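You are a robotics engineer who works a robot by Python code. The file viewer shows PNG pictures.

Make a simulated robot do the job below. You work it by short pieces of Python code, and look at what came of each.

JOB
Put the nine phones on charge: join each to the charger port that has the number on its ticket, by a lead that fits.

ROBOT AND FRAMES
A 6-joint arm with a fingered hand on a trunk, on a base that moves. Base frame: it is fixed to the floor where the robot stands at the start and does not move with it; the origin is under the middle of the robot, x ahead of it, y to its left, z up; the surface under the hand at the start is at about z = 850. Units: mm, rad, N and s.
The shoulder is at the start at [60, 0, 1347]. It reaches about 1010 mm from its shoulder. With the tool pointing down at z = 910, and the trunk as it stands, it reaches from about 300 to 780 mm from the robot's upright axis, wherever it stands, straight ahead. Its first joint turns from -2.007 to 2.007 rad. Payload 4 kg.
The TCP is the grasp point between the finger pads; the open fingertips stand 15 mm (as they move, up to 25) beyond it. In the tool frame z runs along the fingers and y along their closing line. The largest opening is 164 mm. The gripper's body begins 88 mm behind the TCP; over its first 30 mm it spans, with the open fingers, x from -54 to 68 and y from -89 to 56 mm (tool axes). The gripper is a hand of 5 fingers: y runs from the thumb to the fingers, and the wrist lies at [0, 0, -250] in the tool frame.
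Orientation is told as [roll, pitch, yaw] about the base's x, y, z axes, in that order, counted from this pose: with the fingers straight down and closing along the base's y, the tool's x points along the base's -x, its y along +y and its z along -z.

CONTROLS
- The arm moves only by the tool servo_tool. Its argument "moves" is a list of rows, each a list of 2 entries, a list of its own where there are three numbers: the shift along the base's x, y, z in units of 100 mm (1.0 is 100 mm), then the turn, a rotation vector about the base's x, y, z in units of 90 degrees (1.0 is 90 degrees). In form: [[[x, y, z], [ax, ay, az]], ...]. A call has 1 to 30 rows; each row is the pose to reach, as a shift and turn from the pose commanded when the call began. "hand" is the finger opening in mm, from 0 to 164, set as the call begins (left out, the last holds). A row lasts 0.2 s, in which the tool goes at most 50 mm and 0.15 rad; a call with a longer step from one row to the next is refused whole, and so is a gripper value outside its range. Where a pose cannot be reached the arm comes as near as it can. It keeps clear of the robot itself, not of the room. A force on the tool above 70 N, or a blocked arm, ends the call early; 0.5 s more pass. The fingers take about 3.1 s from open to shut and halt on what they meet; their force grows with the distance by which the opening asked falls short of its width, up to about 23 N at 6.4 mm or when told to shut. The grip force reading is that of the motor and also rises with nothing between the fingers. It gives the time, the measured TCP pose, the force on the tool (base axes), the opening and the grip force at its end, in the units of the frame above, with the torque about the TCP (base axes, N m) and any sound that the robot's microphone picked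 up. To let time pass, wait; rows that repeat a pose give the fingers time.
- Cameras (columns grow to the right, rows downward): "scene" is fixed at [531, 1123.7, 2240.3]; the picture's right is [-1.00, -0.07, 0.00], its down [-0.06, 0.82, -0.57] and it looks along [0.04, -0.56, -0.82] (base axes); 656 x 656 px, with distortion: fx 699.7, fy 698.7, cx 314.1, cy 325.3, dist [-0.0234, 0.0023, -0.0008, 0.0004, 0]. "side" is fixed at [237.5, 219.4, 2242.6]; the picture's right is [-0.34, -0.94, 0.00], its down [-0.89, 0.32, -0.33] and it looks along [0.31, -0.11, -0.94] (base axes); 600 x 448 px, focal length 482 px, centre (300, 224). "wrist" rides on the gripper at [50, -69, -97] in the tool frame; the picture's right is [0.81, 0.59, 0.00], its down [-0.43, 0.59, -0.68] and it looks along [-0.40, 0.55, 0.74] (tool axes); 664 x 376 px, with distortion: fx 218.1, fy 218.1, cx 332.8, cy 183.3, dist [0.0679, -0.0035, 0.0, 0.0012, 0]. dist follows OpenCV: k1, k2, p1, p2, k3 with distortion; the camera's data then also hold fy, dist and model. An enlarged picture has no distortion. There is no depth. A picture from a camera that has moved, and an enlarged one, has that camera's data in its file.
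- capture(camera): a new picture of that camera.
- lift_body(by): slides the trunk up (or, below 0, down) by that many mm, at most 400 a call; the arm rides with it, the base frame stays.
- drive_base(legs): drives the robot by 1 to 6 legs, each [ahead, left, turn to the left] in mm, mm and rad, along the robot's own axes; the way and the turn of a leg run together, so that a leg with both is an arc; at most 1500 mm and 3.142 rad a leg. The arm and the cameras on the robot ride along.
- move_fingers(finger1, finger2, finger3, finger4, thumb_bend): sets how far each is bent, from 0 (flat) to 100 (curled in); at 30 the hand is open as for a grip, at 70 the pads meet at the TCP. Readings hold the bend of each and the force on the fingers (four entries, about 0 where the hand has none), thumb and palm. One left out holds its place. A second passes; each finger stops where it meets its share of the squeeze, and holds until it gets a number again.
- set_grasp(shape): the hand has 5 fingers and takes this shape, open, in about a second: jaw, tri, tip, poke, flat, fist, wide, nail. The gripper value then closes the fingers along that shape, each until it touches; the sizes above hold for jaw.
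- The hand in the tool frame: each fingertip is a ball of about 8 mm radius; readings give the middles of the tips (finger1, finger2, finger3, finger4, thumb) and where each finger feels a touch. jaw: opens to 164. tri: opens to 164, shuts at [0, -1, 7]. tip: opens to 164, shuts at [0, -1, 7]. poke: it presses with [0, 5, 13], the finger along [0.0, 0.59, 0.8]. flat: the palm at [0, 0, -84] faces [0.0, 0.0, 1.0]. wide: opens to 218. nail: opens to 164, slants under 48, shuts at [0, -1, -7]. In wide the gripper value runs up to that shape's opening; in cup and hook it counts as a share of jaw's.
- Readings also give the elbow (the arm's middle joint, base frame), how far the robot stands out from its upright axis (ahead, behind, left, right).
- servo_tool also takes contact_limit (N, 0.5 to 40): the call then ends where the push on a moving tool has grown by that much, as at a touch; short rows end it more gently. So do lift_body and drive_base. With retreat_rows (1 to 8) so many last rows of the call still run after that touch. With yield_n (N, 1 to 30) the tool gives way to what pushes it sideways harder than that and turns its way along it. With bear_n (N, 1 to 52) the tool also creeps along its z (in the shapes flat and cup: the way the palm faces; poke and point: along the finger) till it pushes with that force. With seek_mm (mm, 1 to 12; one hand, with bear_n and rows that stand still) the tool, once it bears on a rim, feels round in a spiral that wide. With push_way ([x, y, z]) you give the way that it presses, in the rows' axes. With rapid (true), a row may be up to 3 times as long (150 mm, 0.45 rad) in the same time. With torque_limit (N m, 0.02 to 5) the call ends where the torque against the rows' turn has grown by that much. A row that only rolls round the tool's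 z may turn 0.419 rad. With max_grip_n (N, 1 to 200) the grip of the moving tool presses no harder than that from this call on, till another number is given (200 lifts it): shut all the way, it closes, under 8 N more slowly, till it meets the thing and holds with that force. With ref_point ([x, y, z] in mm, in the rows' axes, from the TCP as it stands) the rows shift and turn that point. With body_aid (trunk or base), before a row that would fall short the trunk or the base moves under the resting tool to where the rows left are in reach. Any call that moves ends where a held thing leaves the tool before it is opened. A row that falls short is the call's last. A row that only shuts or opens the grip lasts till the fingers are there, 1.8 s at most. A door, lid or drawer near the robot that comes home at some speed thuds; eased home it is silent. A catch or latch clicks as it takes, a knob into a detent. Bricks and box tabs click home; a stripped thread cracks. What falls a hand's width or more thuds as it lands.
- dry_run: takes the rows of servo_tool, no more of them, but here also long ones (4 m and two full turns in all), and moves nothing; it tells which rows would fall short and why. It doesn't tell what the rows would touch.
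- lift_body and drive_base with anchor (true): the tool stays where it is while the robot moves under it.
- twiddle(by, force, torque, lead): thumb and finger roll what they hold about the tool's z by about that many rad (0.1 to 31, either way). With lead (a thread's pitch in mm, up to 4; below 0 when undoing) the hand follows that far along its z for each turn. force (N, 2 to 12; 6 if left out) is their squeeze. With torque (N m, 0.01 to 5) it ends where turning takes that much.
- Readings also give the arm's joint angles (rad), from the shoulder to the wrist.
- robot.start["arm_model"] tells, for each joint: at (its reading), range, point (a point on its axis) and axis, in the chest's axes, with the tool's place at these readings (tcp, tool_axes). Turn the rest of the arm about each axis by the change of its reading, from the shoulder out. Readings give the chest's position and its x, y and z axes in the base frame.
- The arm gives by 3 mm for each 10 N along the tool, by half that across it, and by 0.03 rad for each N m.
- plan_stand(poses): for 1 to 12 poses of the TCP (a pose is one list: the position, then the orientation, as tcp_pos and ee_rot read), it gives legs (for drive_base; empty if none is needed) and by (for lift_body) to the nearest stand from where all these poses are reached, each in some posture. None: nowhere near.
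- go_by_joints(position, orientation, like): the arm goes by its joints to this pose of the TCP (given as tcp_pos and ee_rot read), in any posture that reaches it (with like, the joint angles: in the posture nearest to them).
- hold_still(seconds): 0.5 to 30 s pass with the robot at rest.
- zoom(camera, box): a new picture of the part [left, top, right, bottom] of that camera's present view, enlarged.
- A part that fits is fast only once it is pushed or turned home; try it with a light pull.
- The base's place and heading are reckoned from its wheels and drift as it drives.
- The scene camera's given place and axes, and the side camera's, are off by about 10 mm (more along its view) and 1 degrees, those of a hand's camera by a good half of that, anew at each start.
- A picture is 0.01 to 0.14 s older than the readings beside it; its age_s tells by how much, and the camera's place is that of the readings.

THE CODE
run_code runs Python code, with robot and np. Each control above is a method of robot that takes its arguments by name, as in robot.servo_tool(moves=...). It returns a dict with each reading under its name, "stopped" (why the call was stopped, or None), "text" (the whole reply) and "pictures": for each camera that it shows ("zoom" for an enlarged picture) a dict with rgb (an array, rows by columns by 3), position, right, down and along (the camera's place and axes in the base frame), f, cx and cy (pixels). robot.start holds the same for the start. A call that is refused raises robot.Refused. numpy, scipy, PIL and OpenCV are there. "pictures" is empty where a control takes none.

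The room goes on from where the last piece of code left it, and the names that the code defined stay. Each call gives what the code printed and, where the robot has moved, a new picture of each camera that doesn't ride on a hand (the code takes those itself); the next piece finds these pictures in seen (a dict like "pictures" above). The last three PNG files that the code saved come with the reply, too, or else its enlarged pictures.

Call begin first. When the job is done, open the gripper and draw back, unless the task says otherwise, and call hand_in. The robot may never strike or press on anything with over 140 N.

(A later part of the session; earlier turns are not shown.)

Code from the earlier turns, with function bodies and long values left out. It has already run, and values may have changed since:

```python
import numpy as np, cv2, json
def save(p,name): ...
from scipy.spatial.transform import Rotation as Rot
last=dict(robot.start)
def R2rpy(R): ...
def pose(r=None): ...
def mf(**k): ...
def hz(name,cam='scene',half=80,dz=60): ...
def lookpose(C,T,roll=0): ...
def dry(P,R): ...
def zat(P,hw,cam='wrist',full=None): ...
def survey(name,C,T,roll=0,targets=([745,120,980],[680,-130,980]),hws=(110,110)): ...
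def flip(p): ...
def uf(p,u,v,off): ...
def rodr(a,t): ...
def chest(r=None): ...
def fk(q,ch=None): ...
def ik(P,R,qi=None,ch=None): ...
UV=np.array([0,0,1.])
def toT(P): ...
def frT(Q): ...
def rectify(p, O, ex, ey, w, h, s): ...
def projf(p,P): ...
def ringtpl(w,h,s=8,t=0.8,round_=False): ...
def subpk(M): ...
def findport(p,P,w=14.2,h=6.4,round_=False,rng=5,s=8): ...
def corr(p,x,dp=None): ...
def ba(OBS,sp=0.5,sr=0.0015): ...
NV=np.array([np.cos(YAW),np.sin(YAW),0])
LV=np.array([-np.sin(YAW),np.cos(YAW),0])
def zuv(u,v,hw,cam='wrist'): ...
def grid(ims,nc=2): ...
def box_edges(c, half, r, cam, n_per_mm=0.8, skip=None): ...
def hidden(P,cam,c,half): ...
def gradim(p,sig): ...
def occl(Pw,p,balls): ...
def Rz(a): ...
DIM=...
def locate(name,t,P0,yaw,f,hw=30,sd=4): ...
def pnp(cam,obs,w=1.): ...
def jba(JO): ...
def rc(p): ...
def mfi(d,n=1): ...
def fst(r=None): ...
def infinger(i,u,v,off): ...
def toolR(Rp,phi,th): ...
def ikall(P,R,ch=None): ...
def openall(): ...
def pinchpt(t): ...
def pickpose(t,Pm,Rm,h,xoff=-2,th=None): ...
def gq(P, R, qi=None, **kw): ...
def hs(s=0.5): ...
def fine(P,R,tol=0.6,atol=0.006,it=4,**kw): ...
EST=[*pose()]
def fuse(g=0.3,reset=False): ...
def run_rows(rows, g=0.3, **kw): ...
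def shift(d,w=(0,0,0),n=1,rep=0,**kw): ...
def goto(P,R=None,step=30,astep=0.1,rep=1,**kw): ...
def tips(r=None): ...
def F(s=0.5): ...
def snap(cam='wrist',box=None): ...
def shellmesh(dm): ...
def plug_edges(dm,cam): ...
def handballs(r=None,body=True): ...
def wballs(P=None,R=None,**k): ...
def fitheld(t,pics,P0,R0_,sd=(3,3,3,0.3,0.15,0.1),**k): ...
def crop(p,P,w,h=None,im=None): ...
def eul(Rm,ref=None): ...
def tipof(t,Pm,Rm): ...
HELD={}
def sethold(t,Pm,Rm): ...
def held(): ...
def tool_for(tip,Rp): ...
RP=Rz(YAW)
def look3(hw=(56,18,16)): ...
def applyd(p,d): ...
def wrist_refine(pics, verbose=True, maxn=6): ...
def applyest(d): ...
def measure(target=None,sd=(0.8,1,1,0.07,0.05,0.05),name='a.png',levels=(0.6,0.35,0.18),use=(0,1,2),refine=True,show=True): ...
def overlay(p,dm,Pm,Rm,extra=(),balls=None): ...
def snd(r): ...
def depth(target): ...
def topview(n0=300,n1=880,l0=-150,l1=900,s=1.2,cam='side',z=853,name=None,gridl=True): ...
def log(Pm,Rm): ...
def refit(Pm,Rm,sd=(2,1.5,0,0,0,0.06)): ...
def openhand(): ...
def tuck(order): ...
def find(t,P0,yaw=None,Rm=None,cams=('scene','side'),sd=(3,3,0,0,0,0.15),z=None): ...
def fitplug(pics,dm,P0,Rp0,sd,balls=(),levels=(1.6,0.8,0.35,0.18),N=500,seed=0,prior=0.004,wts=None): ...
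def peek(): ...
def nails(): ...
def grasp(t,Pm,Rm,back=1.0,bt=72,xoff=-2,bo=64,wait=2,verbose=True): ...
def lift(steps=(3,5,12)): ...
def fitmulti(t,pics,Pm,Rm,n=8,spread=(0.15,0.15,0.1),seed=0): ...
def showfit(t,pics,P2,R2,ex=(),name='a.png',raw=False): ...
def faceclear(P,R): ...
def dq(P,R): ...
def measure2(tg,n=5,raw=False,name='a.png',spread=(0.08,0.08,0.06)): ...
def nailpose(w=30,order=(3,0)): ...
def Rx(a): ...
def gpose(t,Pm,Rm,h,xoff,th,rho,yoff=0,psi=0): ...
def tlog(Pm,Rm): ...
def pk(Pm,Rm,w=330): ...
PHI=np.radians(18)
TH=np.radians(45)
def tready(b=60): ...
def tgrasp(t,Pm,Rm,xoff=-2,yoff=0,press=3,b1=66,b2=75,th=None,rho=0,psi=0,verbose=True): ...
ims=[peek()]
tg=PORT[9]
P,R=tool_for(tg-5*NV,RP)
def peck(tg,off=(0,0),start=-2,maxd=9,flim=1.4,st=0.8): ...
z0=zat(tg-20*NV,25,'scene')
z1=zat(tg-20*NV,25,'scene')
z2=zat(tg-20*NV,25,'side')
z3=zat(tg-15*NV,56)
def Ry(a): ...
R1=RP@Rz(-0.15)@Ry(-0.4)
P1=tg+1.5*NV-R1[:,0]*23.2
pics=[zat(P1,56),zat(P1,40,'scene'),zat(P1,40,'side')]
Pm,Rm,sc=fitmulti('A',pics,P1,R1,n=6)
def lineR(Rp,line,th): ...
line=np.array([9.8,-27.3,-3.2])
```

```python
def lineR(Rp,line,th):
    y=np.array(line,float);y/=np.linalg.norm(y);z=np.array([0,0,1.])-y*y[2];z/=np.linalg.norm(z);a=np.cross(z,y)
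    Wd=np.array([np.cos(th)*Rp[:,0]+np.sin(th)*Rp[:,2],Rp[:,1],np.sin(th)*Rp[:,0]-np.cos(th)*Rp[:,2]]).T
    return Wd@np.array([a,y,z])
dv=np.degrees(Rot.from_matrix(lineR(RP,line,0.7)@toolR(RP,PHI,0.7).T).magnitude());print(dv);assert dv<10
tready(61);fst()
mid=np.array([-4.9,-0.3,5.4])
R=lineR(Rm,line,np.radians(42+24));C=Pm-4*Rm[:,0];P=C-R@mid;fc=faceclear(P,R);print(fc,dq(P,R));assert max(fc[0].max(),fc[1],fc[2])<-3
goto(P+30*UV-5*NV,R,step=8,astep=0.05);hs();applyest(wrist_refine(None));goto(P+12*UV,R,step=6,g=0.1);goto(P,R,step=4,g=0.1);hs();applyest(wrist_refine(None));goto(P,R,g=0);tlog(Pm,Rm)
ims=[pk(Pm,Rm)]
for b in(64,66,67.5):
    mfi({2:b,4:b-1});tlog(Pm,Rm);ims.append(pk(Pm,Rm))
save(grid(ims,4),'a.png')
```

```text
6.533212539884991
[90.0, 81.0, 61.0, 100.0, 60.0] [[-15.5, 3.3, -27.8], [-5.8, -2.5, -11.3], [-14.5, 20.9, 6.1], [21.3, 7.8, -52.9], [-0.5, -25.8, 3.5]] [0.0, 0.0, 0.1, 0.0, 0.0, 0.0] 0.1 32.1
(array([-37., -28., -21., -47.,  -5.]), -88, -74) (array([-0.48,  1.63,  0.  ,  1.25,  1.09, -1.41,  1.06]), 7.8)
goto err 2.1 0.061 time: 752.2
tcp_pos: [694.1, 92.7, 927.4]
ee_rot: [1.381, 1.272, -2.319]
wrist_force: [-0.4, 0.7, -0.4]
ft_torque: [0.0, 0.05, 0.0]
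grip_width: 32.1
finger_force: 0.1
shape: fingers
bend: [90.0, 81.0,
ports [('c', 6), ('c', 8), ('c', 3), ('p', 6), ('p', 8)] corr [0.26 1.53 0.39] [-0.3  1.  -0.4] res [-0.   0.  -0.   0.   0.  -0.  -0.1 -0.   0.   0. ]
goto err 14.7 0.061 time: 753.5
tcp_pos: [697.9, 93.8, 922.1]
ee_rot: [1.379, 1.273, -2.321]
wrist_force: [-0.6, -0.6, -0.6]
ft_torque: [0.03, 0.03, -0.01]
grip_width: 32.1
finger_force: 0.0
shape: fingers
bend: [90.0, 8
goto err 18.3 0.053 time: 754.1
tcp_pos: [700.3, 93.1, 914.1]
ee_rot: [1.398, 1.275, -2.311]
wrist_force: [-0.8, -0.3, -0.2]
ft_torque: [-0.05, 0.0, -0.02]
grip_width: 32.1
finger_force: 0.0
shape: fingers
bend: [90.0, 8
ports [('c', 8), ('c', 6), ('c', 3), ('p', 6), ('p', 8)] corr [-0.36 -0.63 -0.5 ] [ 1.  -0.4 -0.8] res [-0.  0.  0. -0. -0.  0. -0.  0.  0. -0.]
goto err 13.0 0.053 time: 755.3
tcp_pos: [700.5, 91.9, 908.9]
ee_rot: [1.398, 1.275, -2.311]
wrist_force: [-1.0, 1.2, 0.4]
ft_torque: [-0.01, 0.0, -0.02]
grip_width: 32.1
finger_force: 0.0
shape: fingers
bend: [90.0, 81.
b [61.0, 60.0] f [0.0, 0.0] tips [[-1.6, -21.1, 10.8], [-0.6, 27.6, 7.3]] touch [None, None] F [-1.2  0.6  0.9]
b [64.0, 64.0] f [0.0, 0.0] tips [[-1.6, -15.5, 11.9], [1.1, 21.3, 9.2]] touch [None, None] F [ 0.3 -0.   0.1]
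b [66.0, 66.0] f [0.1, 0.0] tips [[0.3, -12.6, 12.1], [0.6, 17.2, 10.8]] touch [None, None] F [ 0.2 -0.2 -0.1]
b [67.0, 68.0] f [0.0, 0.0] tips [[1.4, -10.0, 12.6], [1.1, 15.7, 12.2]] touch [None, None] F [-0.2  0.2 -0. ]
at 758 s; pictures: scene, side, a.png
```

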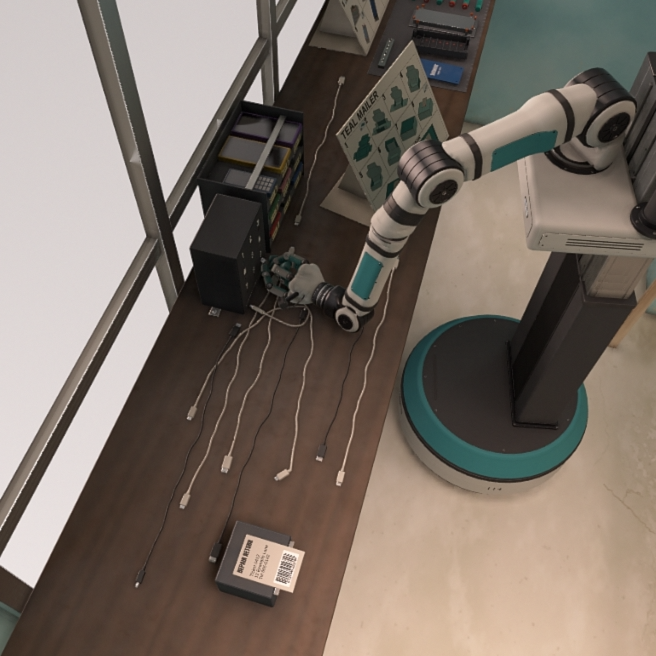

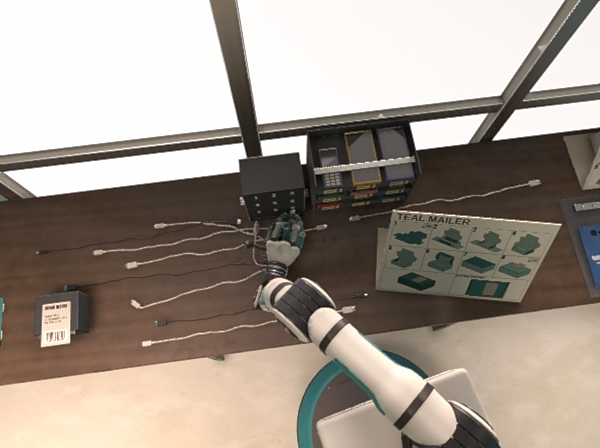

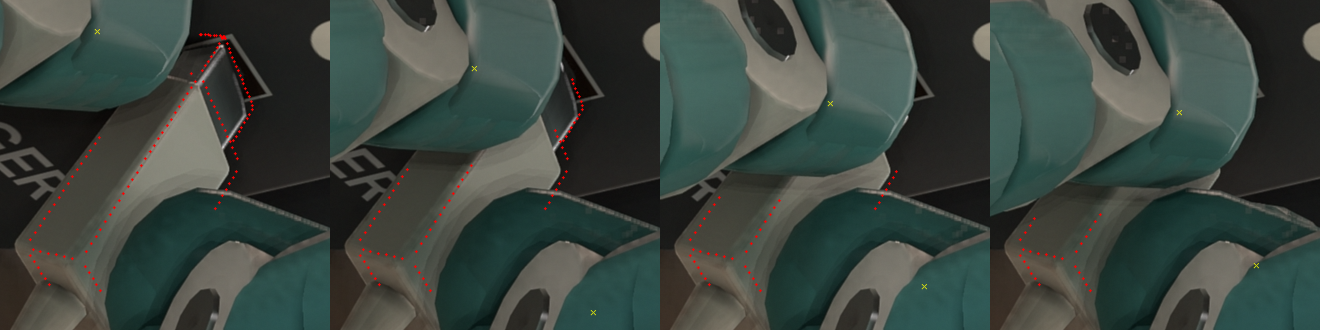

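```python
mfi({2:60,4:55});fuse(reset=True)
shift(20*UV-10*NV,n=3,rep=1);print(EST[0],pose()[0],last['ee_rot'],last['joint angles']);fuse(reset=True)
R3=lineR(Rm,[0,-1,0],np.radians(31))
gq(frT([630,240,990.]),R3,step=10,astep=0.05);print(last['joint angles'])
gq(frT([630,240,990.]),R3,step=10,astep=0.05);print(np.degrees(Rot.from_matrix(pose()[1]@R3.T).magnitude()))
mfi({2:45,4:30});mfi({1:60},3);tuck([0]);mfi({4:30});mfi({4:45});mfi({4:59,1:60,2:60},2);fst()
pics=[zat(Pm,40,'scene')];P2,R2,sc,mu=fitplug(pics,DIM['A'],Pm,Rm,(.5,.5,.5,.02,.02,.02),balls=wballs()[:-2]);print(mu,sc);showfit('A',pics,Pm,Rm,[tg])
```

```text
[691.6   93.85 928.39] [693.2  93.8 927.9] [1.352, 1.273, -2.353] [-0.494, 1.503, 0.0, 1.424, 1.089, -1.405, 1.093]
[-0.435, 0.981, 0.0, 1.899, 1.047, -0.84, 1.367]
0.4663836686562854
[90.0, 60.0, 60.0, 100.0, 59.0] [[-15.5, 3.3, -27.8], [16.8, 23.9, 6.4], [-17.1, 24.0, 6.8], [21.3, 7.8, -52.9], [0.5, -30.5, 6.4]] [0.1, 0.0, 0.0, 0.1, 0.1, 0.0] 0.1 37.3
[-0.25  0.69 -0.53  0.01 -0.02 -0.03] 0.4450969648795492
at 774 s; pictures: scene, side, a.png
```

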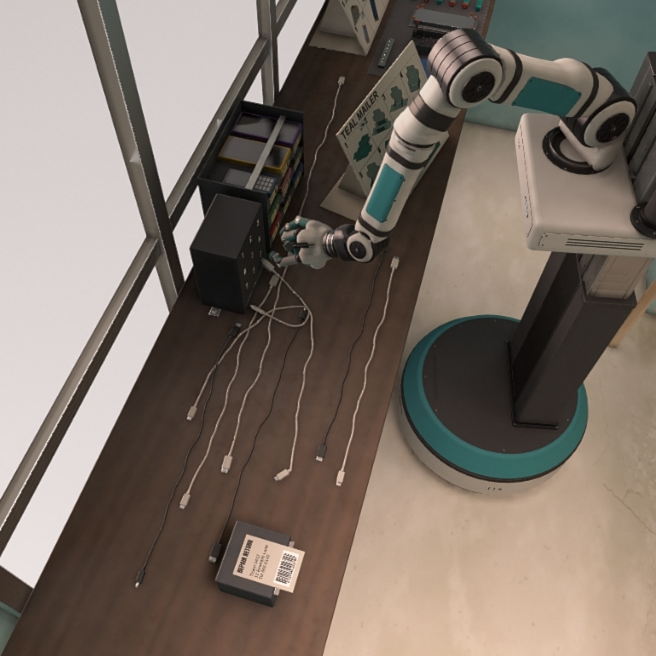

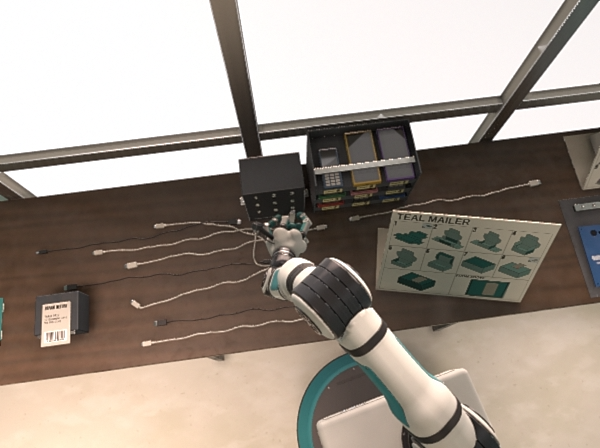

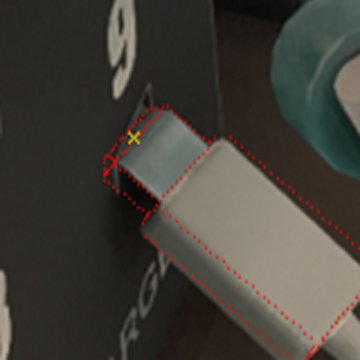

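```python
PAIR=[1,2,4]
mid=np.array([0,-1.5,6.0])
def g3pose(Pm,Rm,th,xoff=-4,zoff=0):
    R=lineR(Rm,[0,-1,0],th);return Pm+xoff*Rm[:,0]+zoff*Rm[:,2]-R@mid,R
P,R=g3pose(Pm,Rm,np.radians(31));print(faceclear(P,R),dq(P,R))
gq(P+25*Rm[:,2],R,step=8);hs();applyest(wrist_refine(None))
pics=[zat(Pm,56),zat(Pm,40,'scene'),zat(Pm,40,'side')];Pm,Rm,sc=fitmulti('A',pics,Pm,Rm,n=3,spread=(0.04,0.04,0.04));print(toT(tipof('A',Pm,Rm))-toT(tg),eul(Rm),sc);showfit('A',pics,Pm,Rm,[tg],name='b.png')
P,R=g3pose(Pm,Rm,np.radians(31))
gq(P+10*Rm[:,2],R,step=5,g=0.1);gq(P,R,step=3,g=0.1);hs();applyest(wrist_refine(None));goto(P,R,g=0);tlog(Pm,Rm)
ims=[pk(Pm,Rm)]
for b in(63,65,66.5):
    mfi({1:b,2:b,4:b-1});tlog(Pm,Rm);ims.append(pk(Pm,Rm))
save(grid(ims,4),'a.png')
```

```text
(array([-28., -10., -28., -40.,  -5.]), -67, -45) (array([-0.37,  1.26,  0.  ,  1.64,  0.95, -0.81,  1.4 ]), 0.0)
ports [('c', 6), ('c', 8), ('p', 7), ('p', 3)] corr [-0.21 -0.86  0.96] [ 0.4 -0.5 -0.8] res [ 0.  0. -0. -0.  0.  0. -0. -0.]
[(0.52, [10.0, -27.0, -18.0]), (0.52, [8.0, -28.0, -18.0]), (0.51, [6.0, -29.0, -17.0])]
[ 1.08 -0.68 -0.52] [ 10.18 -27.24 -17.96] 0.5155896885937017
ports [('c', 8), ('c', 6), ('p', 7), ('p', 3), ('p', 2)] corr [ 0.07  1.19 -0.17] [-0.   0.5  0.5] res [-0.  0.  0. -0. -0. -0. -0.  0.  0.  0.]
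b [60.0, 60.0, 59.0] f [0.0, 0.1, 0.1] tips [[10.6, -25.4, 8.3], [-18.3, -24.6, -9.4], [-3.3, 29.0, -0.1]] touch [None, None, None] F [-0.   0.4  0.2]
b [63.0, 63.0, 62.0] f [0.0, 0.0, 0.0] tips [[7.0, -18.2, 6.6], [-14.9, -19.9, -7.2], [-3.2, 23.5, -0.7]] touch [None, None, None] F [-0.3 -0.1  0.1]
b [65.0, 65.0, 65.0] f [0.0, 0.1, 0.0] tips [[6.0, -16.5, 5.0], [-13.1, -17.3, -6.5], [-4.6, 15.2, 0.6]] touch [None, None, None] F [-0.  -0.1 -0. ]
b [68.0, 69.0, 70.0] f [1.0, 0.3, 1.0] tips [[3.0, -12.5, 4.7], [-11.3, -10.3, -3.6], [-5.7, 18.2, 3.2]] touch [[2.7, -5.7, 5.0], [-11.2, -4.0, -1.5], [-6.2, 11.6, 2.1]] F [ 0.2 -0.1  0. ]
at 785 s; pictures: scene, side, b.png, a.png
```

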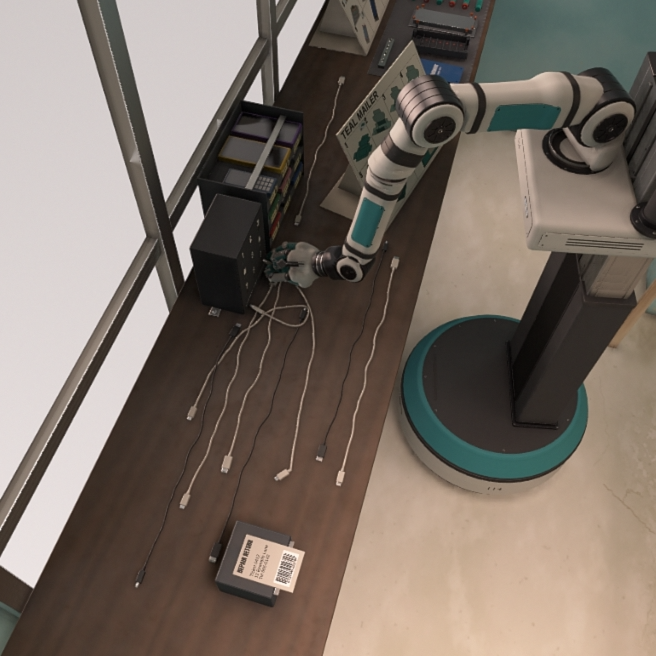

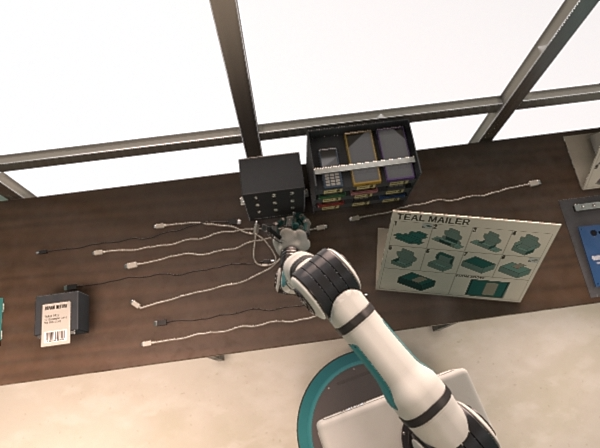

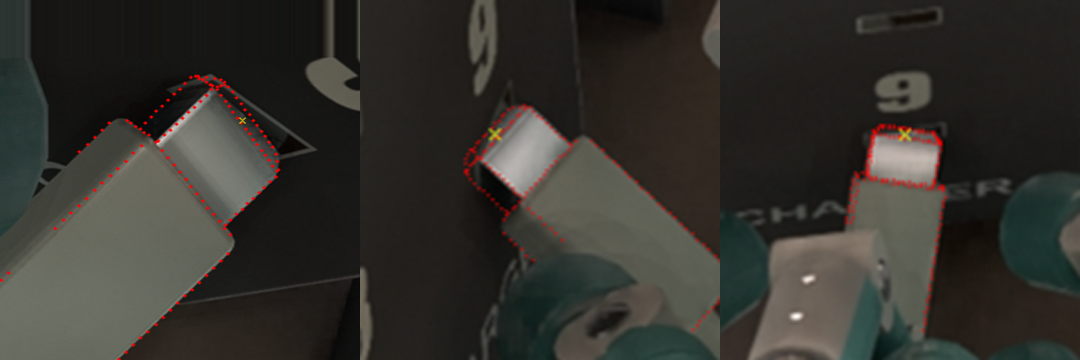

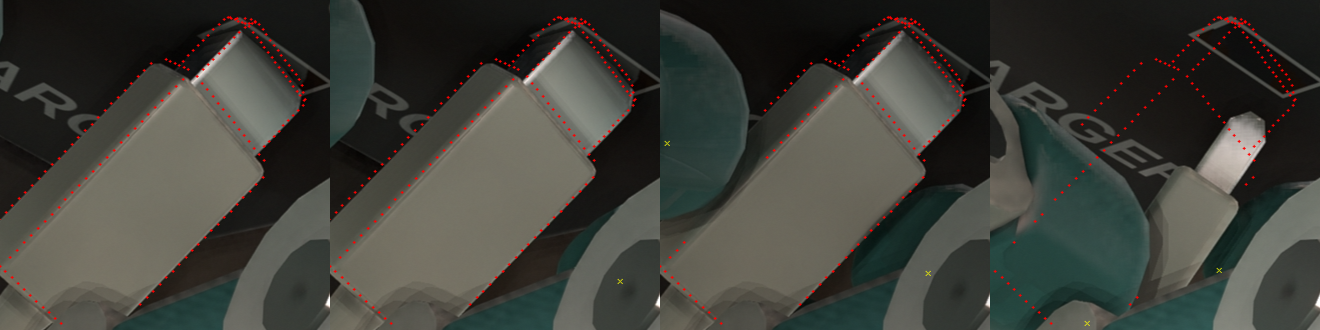

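```python
hs();tlog(Pm,Rm)
pics=[zat(Pm+8*Rm[:,0],60),zat(Pm,40,'scene'),zat(Pm,40,'side')]
R1=Rm@Rx(0.8)@Ry(-0.1);P2,R2,sc=fitmulti('A',pics,Pm+Rm[:,1]*3-Rm[:,2]*1,R1,n=16,spread=(0.3,0.2,0.2));print(toT(tipof('A',P2,R2))-toT(tg),eul(R2),sc);showfit('A',pics,P2,R2,[tg],raw=True);tlog(P2,R2)
```

```text
b [64.0, 64.0, 66.0] f [0.4, 2.1, 2.5] tips [[7.1, -15.7, 3.8], [-14.2, -17.2, -8.4], [-9.7, 5.7, 9.4]] touch [[5.3, -10.4, 1.2], [-13.6, -12.4, -3.1], [-8.0, 0.6, 6.6]] F [-0.3  0.   0.2]
[(0.35, [55.0, -34.0, 5.0]), (0.25, [62.0, -20.0, -10.0]), (0.23, [91.0, -12.0, -20.0]), (0.21, [86.0, -14.0, -12.0])]
[-6.4   1.68 -0.1 ] [ 57.48 -32.96   1.85] 0.43143858404297375
b [64.0, 64.0, 66.0] f [0.4, 2.1, 2.5] tips [[9.4, -6.3, 11.1], [-12.2, -12.5, 1.1], [0.2, 12.9, -6.8]] touch [[9.1, -5.4, 5.0], [-9.7, -5.8, 0.2], [0.2, 7.6, -3.8]] F [-0.3  0.2  0. ]
at 785 s; pictures: scene, side, a.png
```

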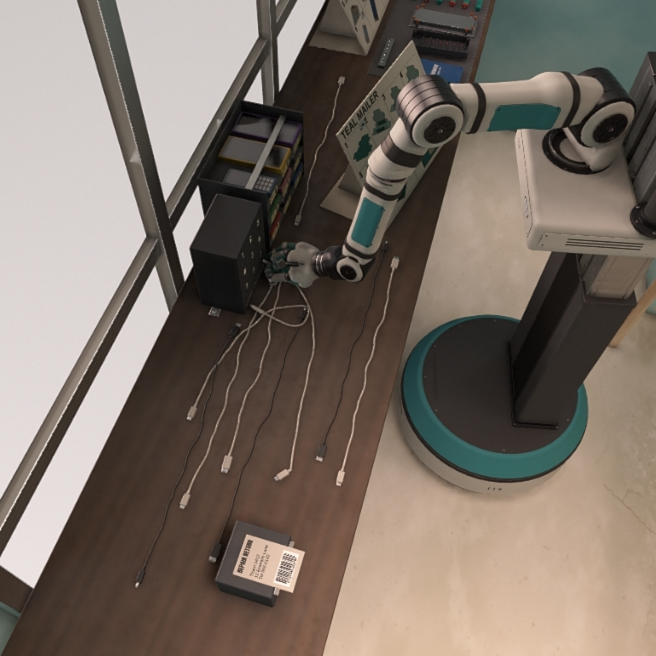

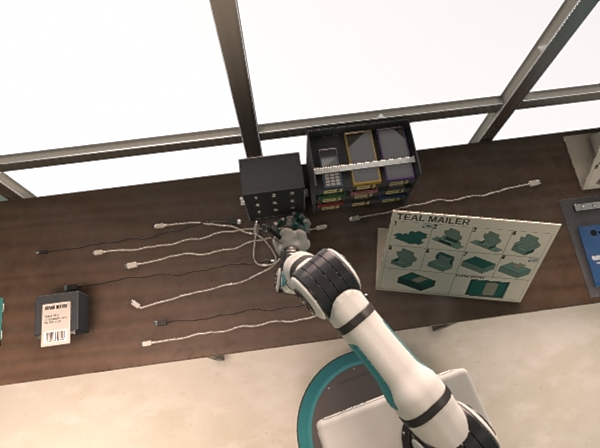

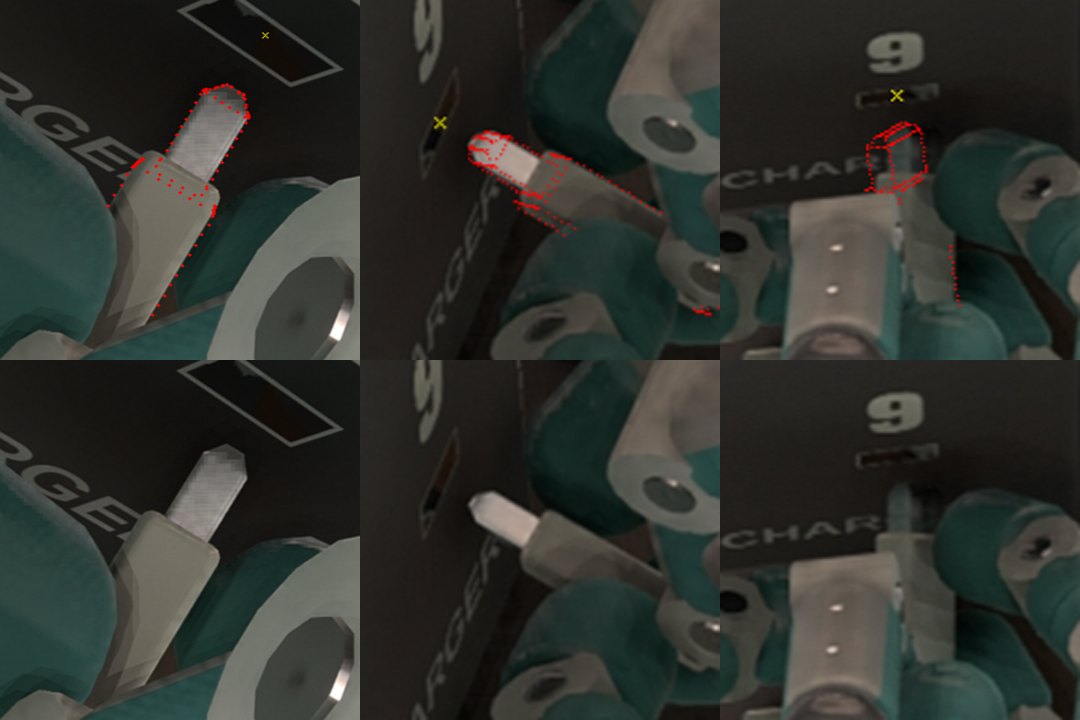

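```python
ims=[]
for i in range(8):
    hs(0.5);print(last['time'],last['bend'],np.array(last['fingertips'])[PAIR].ravel(),[last['finger forces'][k] for k in PAIR])
    if i%2==0: ims.append(cv2.resize(zuv(332,165,70)['rgb'],(332,188)))
save(grid(ims,4),'a.png')
```

```text
785.8 [90.0, 64.0, 64.0, 100.0, 68.0] [ 11.5  14.2   8.5 -11.8  15.4   7.5  -0.1  -7.2  -5. ] [0.4, 2.1, 2.2]
786.3 [90.0, 64.0, 64.0, 100.0, 67.0] [ 11.5  14.2   8.5 -11.8  15.4   7.5  -0.1  -7.2  -5. ] [0.4, 2.4, 2.4]
786.8 [90.0, 64.0, 64.0, 100.0, 66.0] [ 11.5  14.2   8.5 -11.8  15.4   7.5  -0.1  -7.2  -5. ] [0.3, 2.2, 2.4]
787.3 [90.0, 64.0, 64.0, 100.0, 66.0] [ 11.5  14.2   8.5 -11.8  15.4   7.5  -0.1  -7.2  -5. ] [0.3, 2.3, 2.3]
787.8 [90.0, 64.0, 64.0, 100.0, 68.0] [ 11.5  14.2   8.5 -11.8  15.4   7.5  -0.1  -7.2  -5. ] [0.4, 2.1, 2.3]
788.3 [90.0, 64.0, 64.0, 100.0, 67.0] [ 11.5  14.2   8.5 -11.8  15.4   7.5  -0.1  -7.2  -5. ] [0.4, 2.2, 2.4]
788.9 [90.0, 64.0, 64.0, 100.0, 66.0] [ 11.5  14.2   8.5 -11.8  15.4   7.5  -0.1  -7.2  -5. ] [0.3, 2.3, 2.5]
789.4 [90.0, 65.0, 64.0, 100.0, 65.0] [ 11.5  14.2   8.5 -11.8  15.4   7.5  -0.1  -7.2  -5. ] [0.2, 2.4, 2.3]
at 789 s; pictures: scene, side, a.png
```

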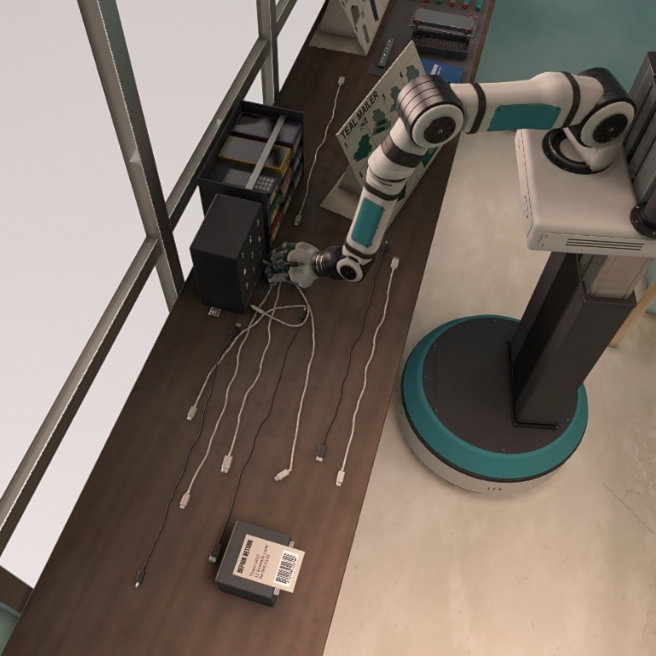

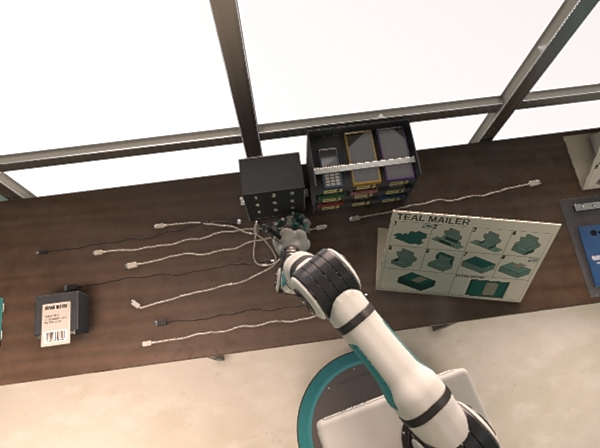

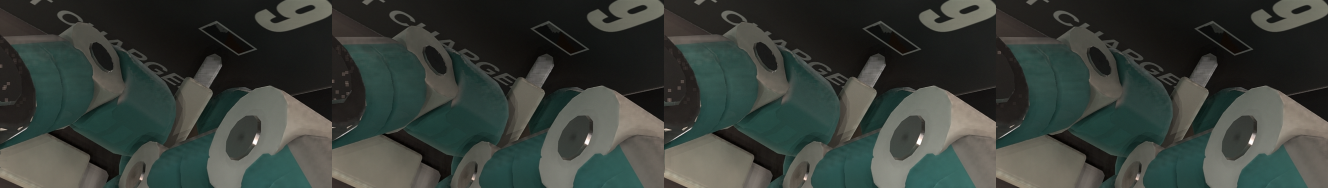

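```python
sethold('A',P2,R2)
goto(EST[0]-60*NV-25*LV,step=6);tlog(*held());ims=[]
for b in(68,70,73):
    mfi({1:b,2:b,4:b});hs(1);fst();ims.append(zuv(332,165,60)['rgb'][:,140:560])
    if last['finger forces'][4]<0.5: break
save(grid(ims,3),'b.png')
c=EST[0]+EST[1]@np.array([10,0,10.]);pics=[zat(c,60),zat(c,40,'scene'),zat(c,40,'side')];save(grid([crop(p,c,400,376) for p in pics],3),'a.png')
```

```text
b [65.0, 64.0, 67.0] f [0.5, 2.1, 2.3] tips [[9.4, -6.3, 11.1], [-11.2, -11.6, 1.6], [0.2, 12.9, -6.8]] touch [[9.2, -4.9, 3.6], [-9.3, -5.3, 0.3], [0.1, 7.3, -3.7]] F [0.6 0.4 0.3]
[90.0, 64.0, 67.0, 100.0, 70.0] [[-15.5, 3.3, -27.8], [8.5, 14.8, 9.6], [-6.7, 12.1, 8.0], [21.3, 7.8, -52.9], [-0.2, -2.3, -1.8]] [0.0, 4.3, 2.7, 0.0, 4.8, 0.1] 5.9 16.2
[90.0, 67.0, 70.0, 100.0, 70.0] [[-15.5, 3.3, -27.8], [10.0, 7.6, 9.8], [-2.9, 6.7, 6.0], [21.3, 7.8, -52.9], [0.4, -10.2, 3.8]] [0.0, 3.7, 2.7, 0.0, 2.5, 0.1] 5.1 22.5
[90.0, 69.0, 72.0, 100.0, 71.0] [[-15.5, 3.3, -27.8], [5.1, 8.0, 8.4], [-4.1, 3.9, 3.9], [21.3, 7.8, -52.9], [0.0, -3.3, 1.4]] [0.1, 0.0, 0.0, 0.0, 0.0, 0.0] 0.1 20.0
at 799 s; pictures: scene, side, b.png, a.png
```

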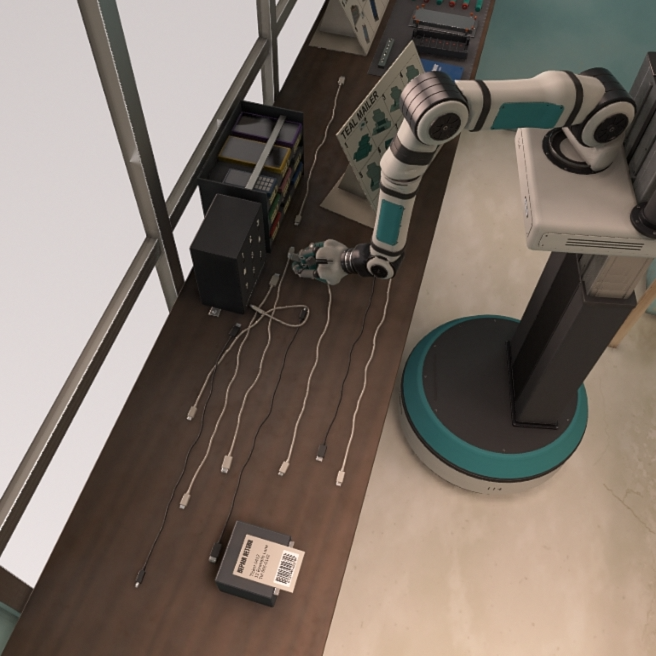

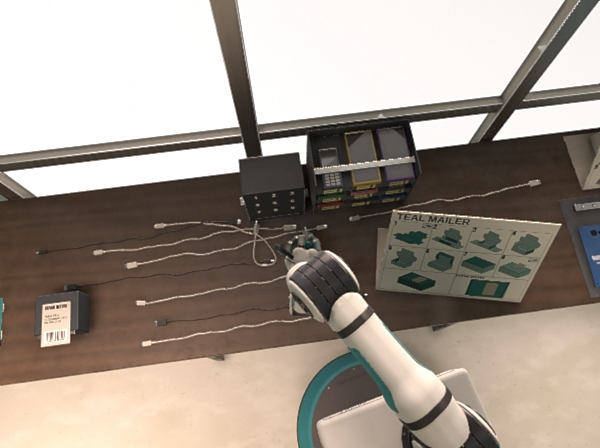

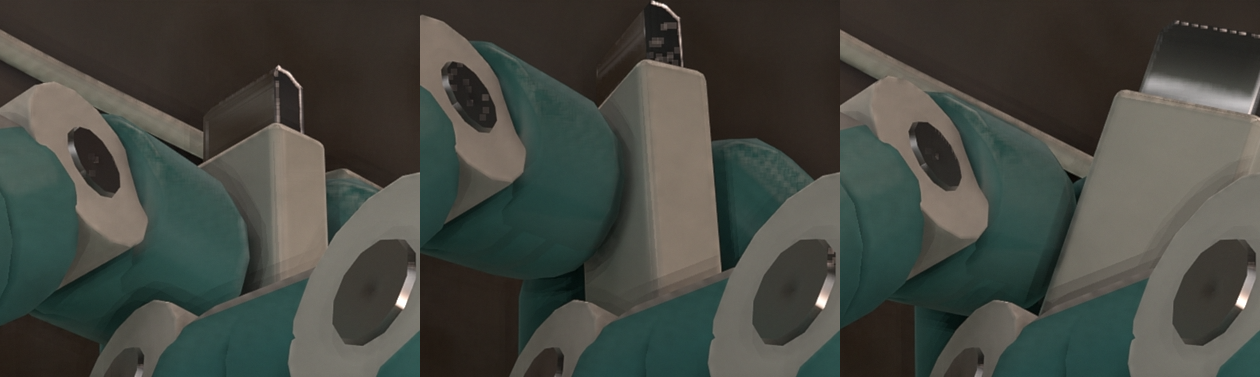

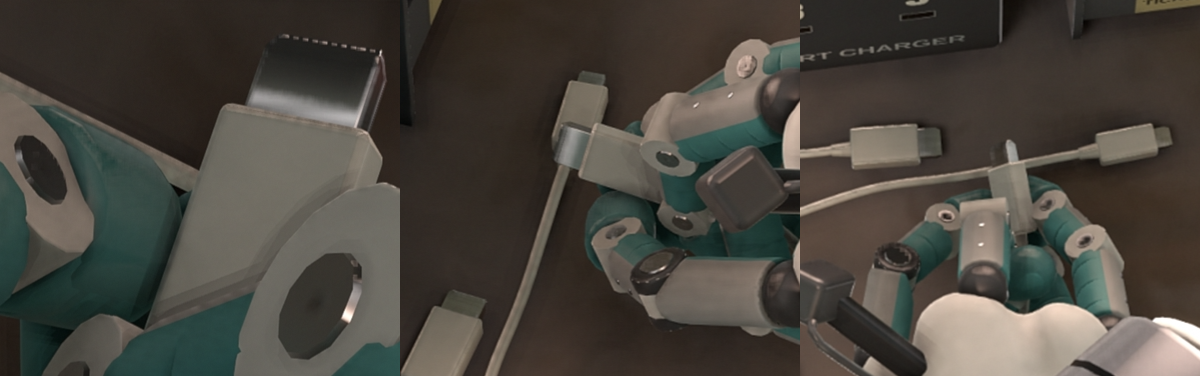

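```python
r=robot.hold_still(seconds=0.5)
print(r['text'])
a=robot.capture(camera='scene')['pictures']['scene']['rgb']
b=robot.capture(camera='wrist')['pictures']['wrist']['rgb']
from PIL import Image
Image.fromarray(a).save('a.png'); Image.fromarray(b).resize((1328,752)).save('b.png')
```

```text
time: 799.5
tcp_pos: [634.3, 73.3, 892.3]
ee_rot: [-0.293, 1.001, 2.451]
wrist_force: [-0.3, 0.2, 0.0]
mean force: [-0.45, 0.33, 0.14]
ft_torque: [-0.01, -0.01, 0.0]
grip_width: 20.8
finger_force: 0.0
shape: fingers
bend: [90.0, 69.0, 71.0, 100.0, 70.0]
finger forces: [0.0, 0.0, 0.0, 0.0, 0.1, 0.0]
fingertips: [[-15.5, 3.3, -27.8], [5.1, 8.0, 8.4], [-4.1, 3.9, 3.9], [21.3, 7.8, -52.9], [0.0, -3.3, 1.4]]
joint angles: [-0.372, 1.239, 0.0, 1.871, 0.73, -1.005, 1.731]
elbow: [384.1, 124.8, 1422.6]
trunk travel left (down, up): [-875.0, 115.0]
robot x, y, heading: [-0.9, -1.9, -0.004]
stands out: [653.0, 308.0, 308.0, 308.0]
chest position: [2.0, 2.3, 1346.9]
chest axes: [[1.0, 0.0, -0.0017], [0.0, 1.0, -0.0016], [0.0017, 0.0016, 1.0]]
at 799 s; pictures: scene, side, a.png, b.png
```

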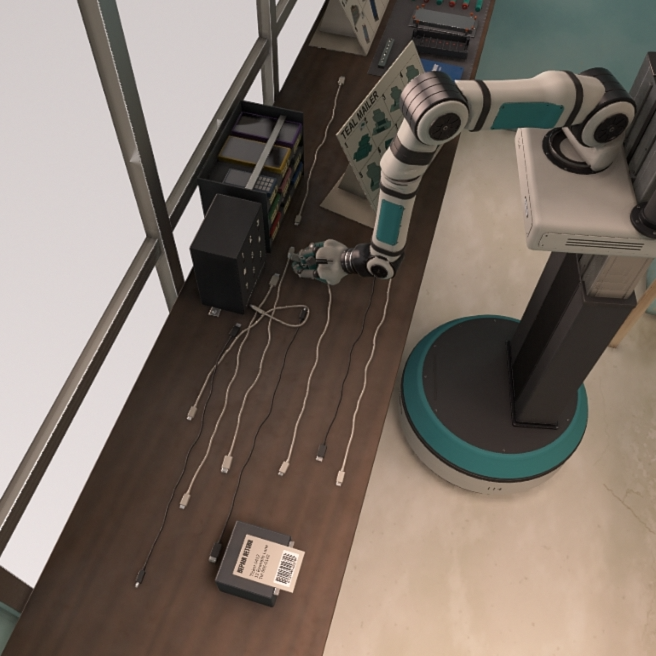

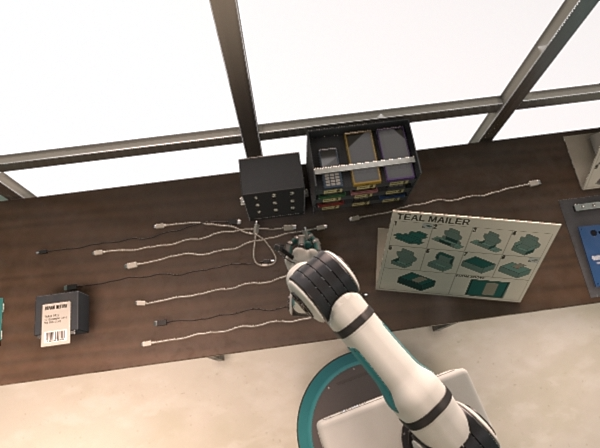

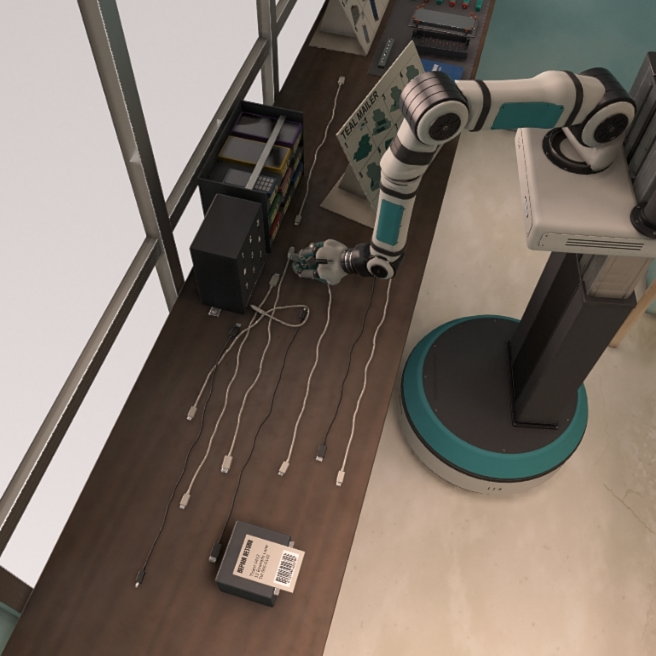

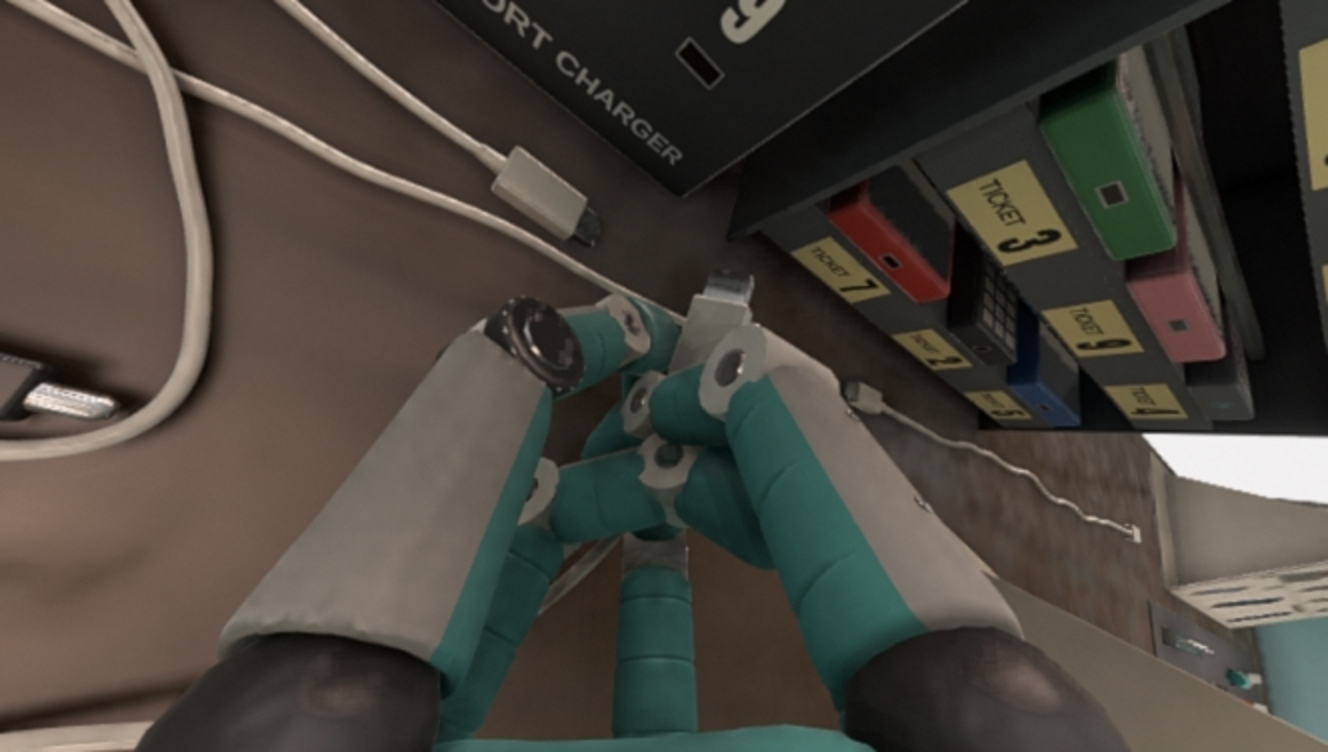

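```python
import inspect
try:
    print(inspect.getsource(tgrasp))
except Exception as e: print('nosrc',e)
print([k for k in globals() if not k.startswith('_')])
print(EST, PAIR,PHI,TH)
print(DIM)
print(type(tlog), len(tlog) if hasattr(tlog,'__len__') else '')
save(hz if False else np.zeros((8,8,3),np.uint8),'z.png') if False else Image.fromarray(np.zeros((8,8,3),np.uint8)).save('z.png')
```

```text
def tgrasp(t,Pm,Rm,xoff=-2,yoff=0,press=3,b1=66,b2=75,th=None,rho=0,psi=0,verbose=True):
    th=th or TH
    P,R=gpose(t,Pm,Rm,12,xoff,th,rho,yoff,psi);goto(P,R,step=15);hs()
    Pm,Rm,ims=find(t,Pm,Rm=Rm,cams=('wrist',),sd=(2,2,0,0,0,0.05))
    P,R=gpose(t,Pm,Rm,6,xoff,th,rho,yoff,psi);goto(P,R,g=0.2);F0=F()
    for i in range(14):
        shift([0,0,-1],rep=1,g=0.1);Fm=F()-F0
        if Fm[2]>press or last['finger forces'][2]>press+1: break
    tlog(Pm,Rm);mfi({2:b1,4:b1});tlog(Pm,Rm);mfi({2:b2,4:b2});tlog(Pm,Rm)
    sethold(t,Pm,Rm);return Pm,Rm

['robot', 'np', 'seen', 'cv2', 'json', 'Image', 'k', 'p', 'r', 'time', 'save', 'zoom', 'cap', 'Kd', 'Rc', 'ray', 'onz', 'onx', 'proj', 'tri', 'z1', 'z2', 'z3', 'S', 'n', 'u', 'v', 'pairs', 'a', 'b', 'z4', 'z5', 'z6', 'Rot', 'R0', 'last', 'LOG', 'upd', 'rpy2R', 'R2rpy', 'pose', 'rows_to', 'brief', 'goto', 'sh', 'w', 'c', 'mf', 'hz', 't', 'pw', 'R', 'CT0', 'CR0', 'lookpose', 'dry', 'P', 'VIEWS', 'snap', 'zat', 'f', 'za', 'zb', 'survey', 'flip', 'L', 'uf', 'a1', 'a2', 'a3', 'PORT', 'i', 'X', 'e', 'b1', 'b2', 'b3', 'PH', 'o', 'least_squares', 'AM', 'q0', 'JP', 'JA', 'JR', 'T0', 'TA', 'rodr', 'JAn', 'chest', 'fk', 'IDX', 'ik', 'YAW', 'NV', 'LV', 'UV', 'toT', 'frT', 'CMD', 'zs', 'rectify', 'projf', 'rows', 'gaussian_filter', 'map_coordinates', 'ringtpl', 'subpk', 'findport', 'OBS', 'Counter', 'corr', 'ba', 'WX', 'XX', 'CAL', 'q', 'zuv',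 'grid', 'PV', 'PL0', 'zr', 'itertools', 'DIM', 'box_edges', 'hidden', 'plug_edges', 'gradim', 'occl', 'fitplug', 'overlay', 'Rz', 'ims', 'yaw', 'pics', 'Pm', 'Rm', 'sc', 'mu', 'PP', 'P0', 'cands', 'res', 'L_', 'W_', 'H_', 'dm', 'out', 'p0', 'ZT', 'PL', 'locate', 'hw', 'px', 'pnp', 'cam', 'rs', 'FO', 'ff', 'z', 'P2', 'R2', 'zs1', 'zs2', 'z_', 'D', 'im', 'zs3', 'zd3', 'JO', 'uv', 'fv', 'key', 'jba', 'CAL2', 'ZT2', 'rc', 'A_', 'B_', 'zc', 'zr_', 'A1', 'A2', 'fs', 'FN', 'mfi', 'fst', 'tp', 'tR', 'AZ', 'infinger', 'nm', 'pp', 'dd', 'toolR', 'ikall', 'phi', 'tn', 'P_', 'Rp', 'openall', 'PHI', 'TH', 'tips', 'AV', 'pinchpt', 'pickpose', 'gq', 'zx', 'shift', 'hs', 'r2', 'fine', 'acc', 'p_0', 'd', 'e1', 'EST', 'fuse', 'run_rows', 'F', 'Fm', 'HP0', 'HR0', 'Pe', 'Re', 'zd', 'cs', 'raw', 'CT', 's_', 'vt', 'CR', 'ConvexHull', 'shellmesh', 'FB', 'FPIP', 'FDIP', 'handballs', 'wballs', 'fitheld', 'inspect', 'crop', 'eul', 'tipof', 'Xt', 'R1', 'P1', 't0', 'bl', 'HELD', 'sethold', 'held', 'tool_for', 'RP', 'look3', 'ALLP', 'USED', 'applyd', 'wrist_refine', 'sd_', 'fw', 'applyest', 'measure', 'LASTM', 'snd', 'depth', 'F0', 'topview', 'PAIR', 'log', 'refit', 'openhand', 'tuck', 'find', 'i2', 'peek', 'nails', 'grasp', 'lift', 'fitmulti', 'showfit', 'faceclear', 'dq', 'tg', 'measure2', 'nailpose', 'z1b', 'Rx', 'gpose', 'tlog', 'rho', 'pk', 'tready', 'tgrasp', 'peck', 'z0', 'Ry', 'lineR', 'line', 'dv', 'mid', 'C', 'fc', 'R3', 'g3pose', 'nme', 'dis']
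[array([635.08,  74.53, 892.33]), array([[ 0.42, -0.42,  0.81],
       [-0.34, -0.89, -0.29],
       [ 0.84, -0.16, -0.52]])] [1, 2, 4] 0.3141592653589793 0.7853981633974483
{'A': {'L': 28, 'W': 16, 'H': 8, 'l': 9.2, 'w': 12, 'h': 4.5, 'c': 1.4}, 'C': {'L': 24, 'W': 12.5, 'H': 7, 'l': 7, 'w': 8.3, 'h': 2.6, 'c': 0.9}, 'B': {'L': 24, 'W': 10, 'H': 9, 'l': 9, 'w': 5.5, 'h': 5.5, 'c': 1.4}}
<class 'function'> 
at 799 s; pictures: z.png
```

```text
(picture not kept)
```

```python
HELD.clear()
print(toT(EST[0]))
R=toolR(RP,PHI,np.radians(42));P=frT([560,190,872])
print(dq(P,R),min(c[2]-r for c,r in wballs(P,R)))
gq(P,R,step=15,astep=0.06);hs()
mfi({1:58,2:58,4:58});fst()
mfi({1:45,2:45,4:45});fst()
a=snap();shift([0,0,30],n=3,rep=1);hs();b=snap()
save(np.hstack([a['rgb'],b['rgb']]),'a.png')
```

```text
[606.   204.1  892.33]
(array([-0.28,  1.13,  0.  ,  2.  ,  0.49, -0.73,  1.25]), 0.0) 857.7989866269777
[90.0, 60.0, 62.0, 100.0, 57.0] [[-15.5, 3.3, -27.8], [15.9, 22.5, 7.5], [-14.2, 20.3, 5.0], [21.3, 7.8, -52.9], [0.7, -33.2, 5.8]] [0.1, 0.0, 0.1, 0.1, 0.1, 0.0] 0.0 38.1
[90.0, 45.0, 45.0, 100.0, 43.0] [[-15.5, 3.3, -27.8], [35.0, 47.7, 6.6], [-33.5, 47.6, 5.1], [21.3, 7.8, -52.9], [-0.2, -68.8, 5.9]] [0.0, 0.0, 5.2, 0.0, 8.5, 0.0] 7.0 67.3
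at 807 s; pictures: scene, side, a.png
```

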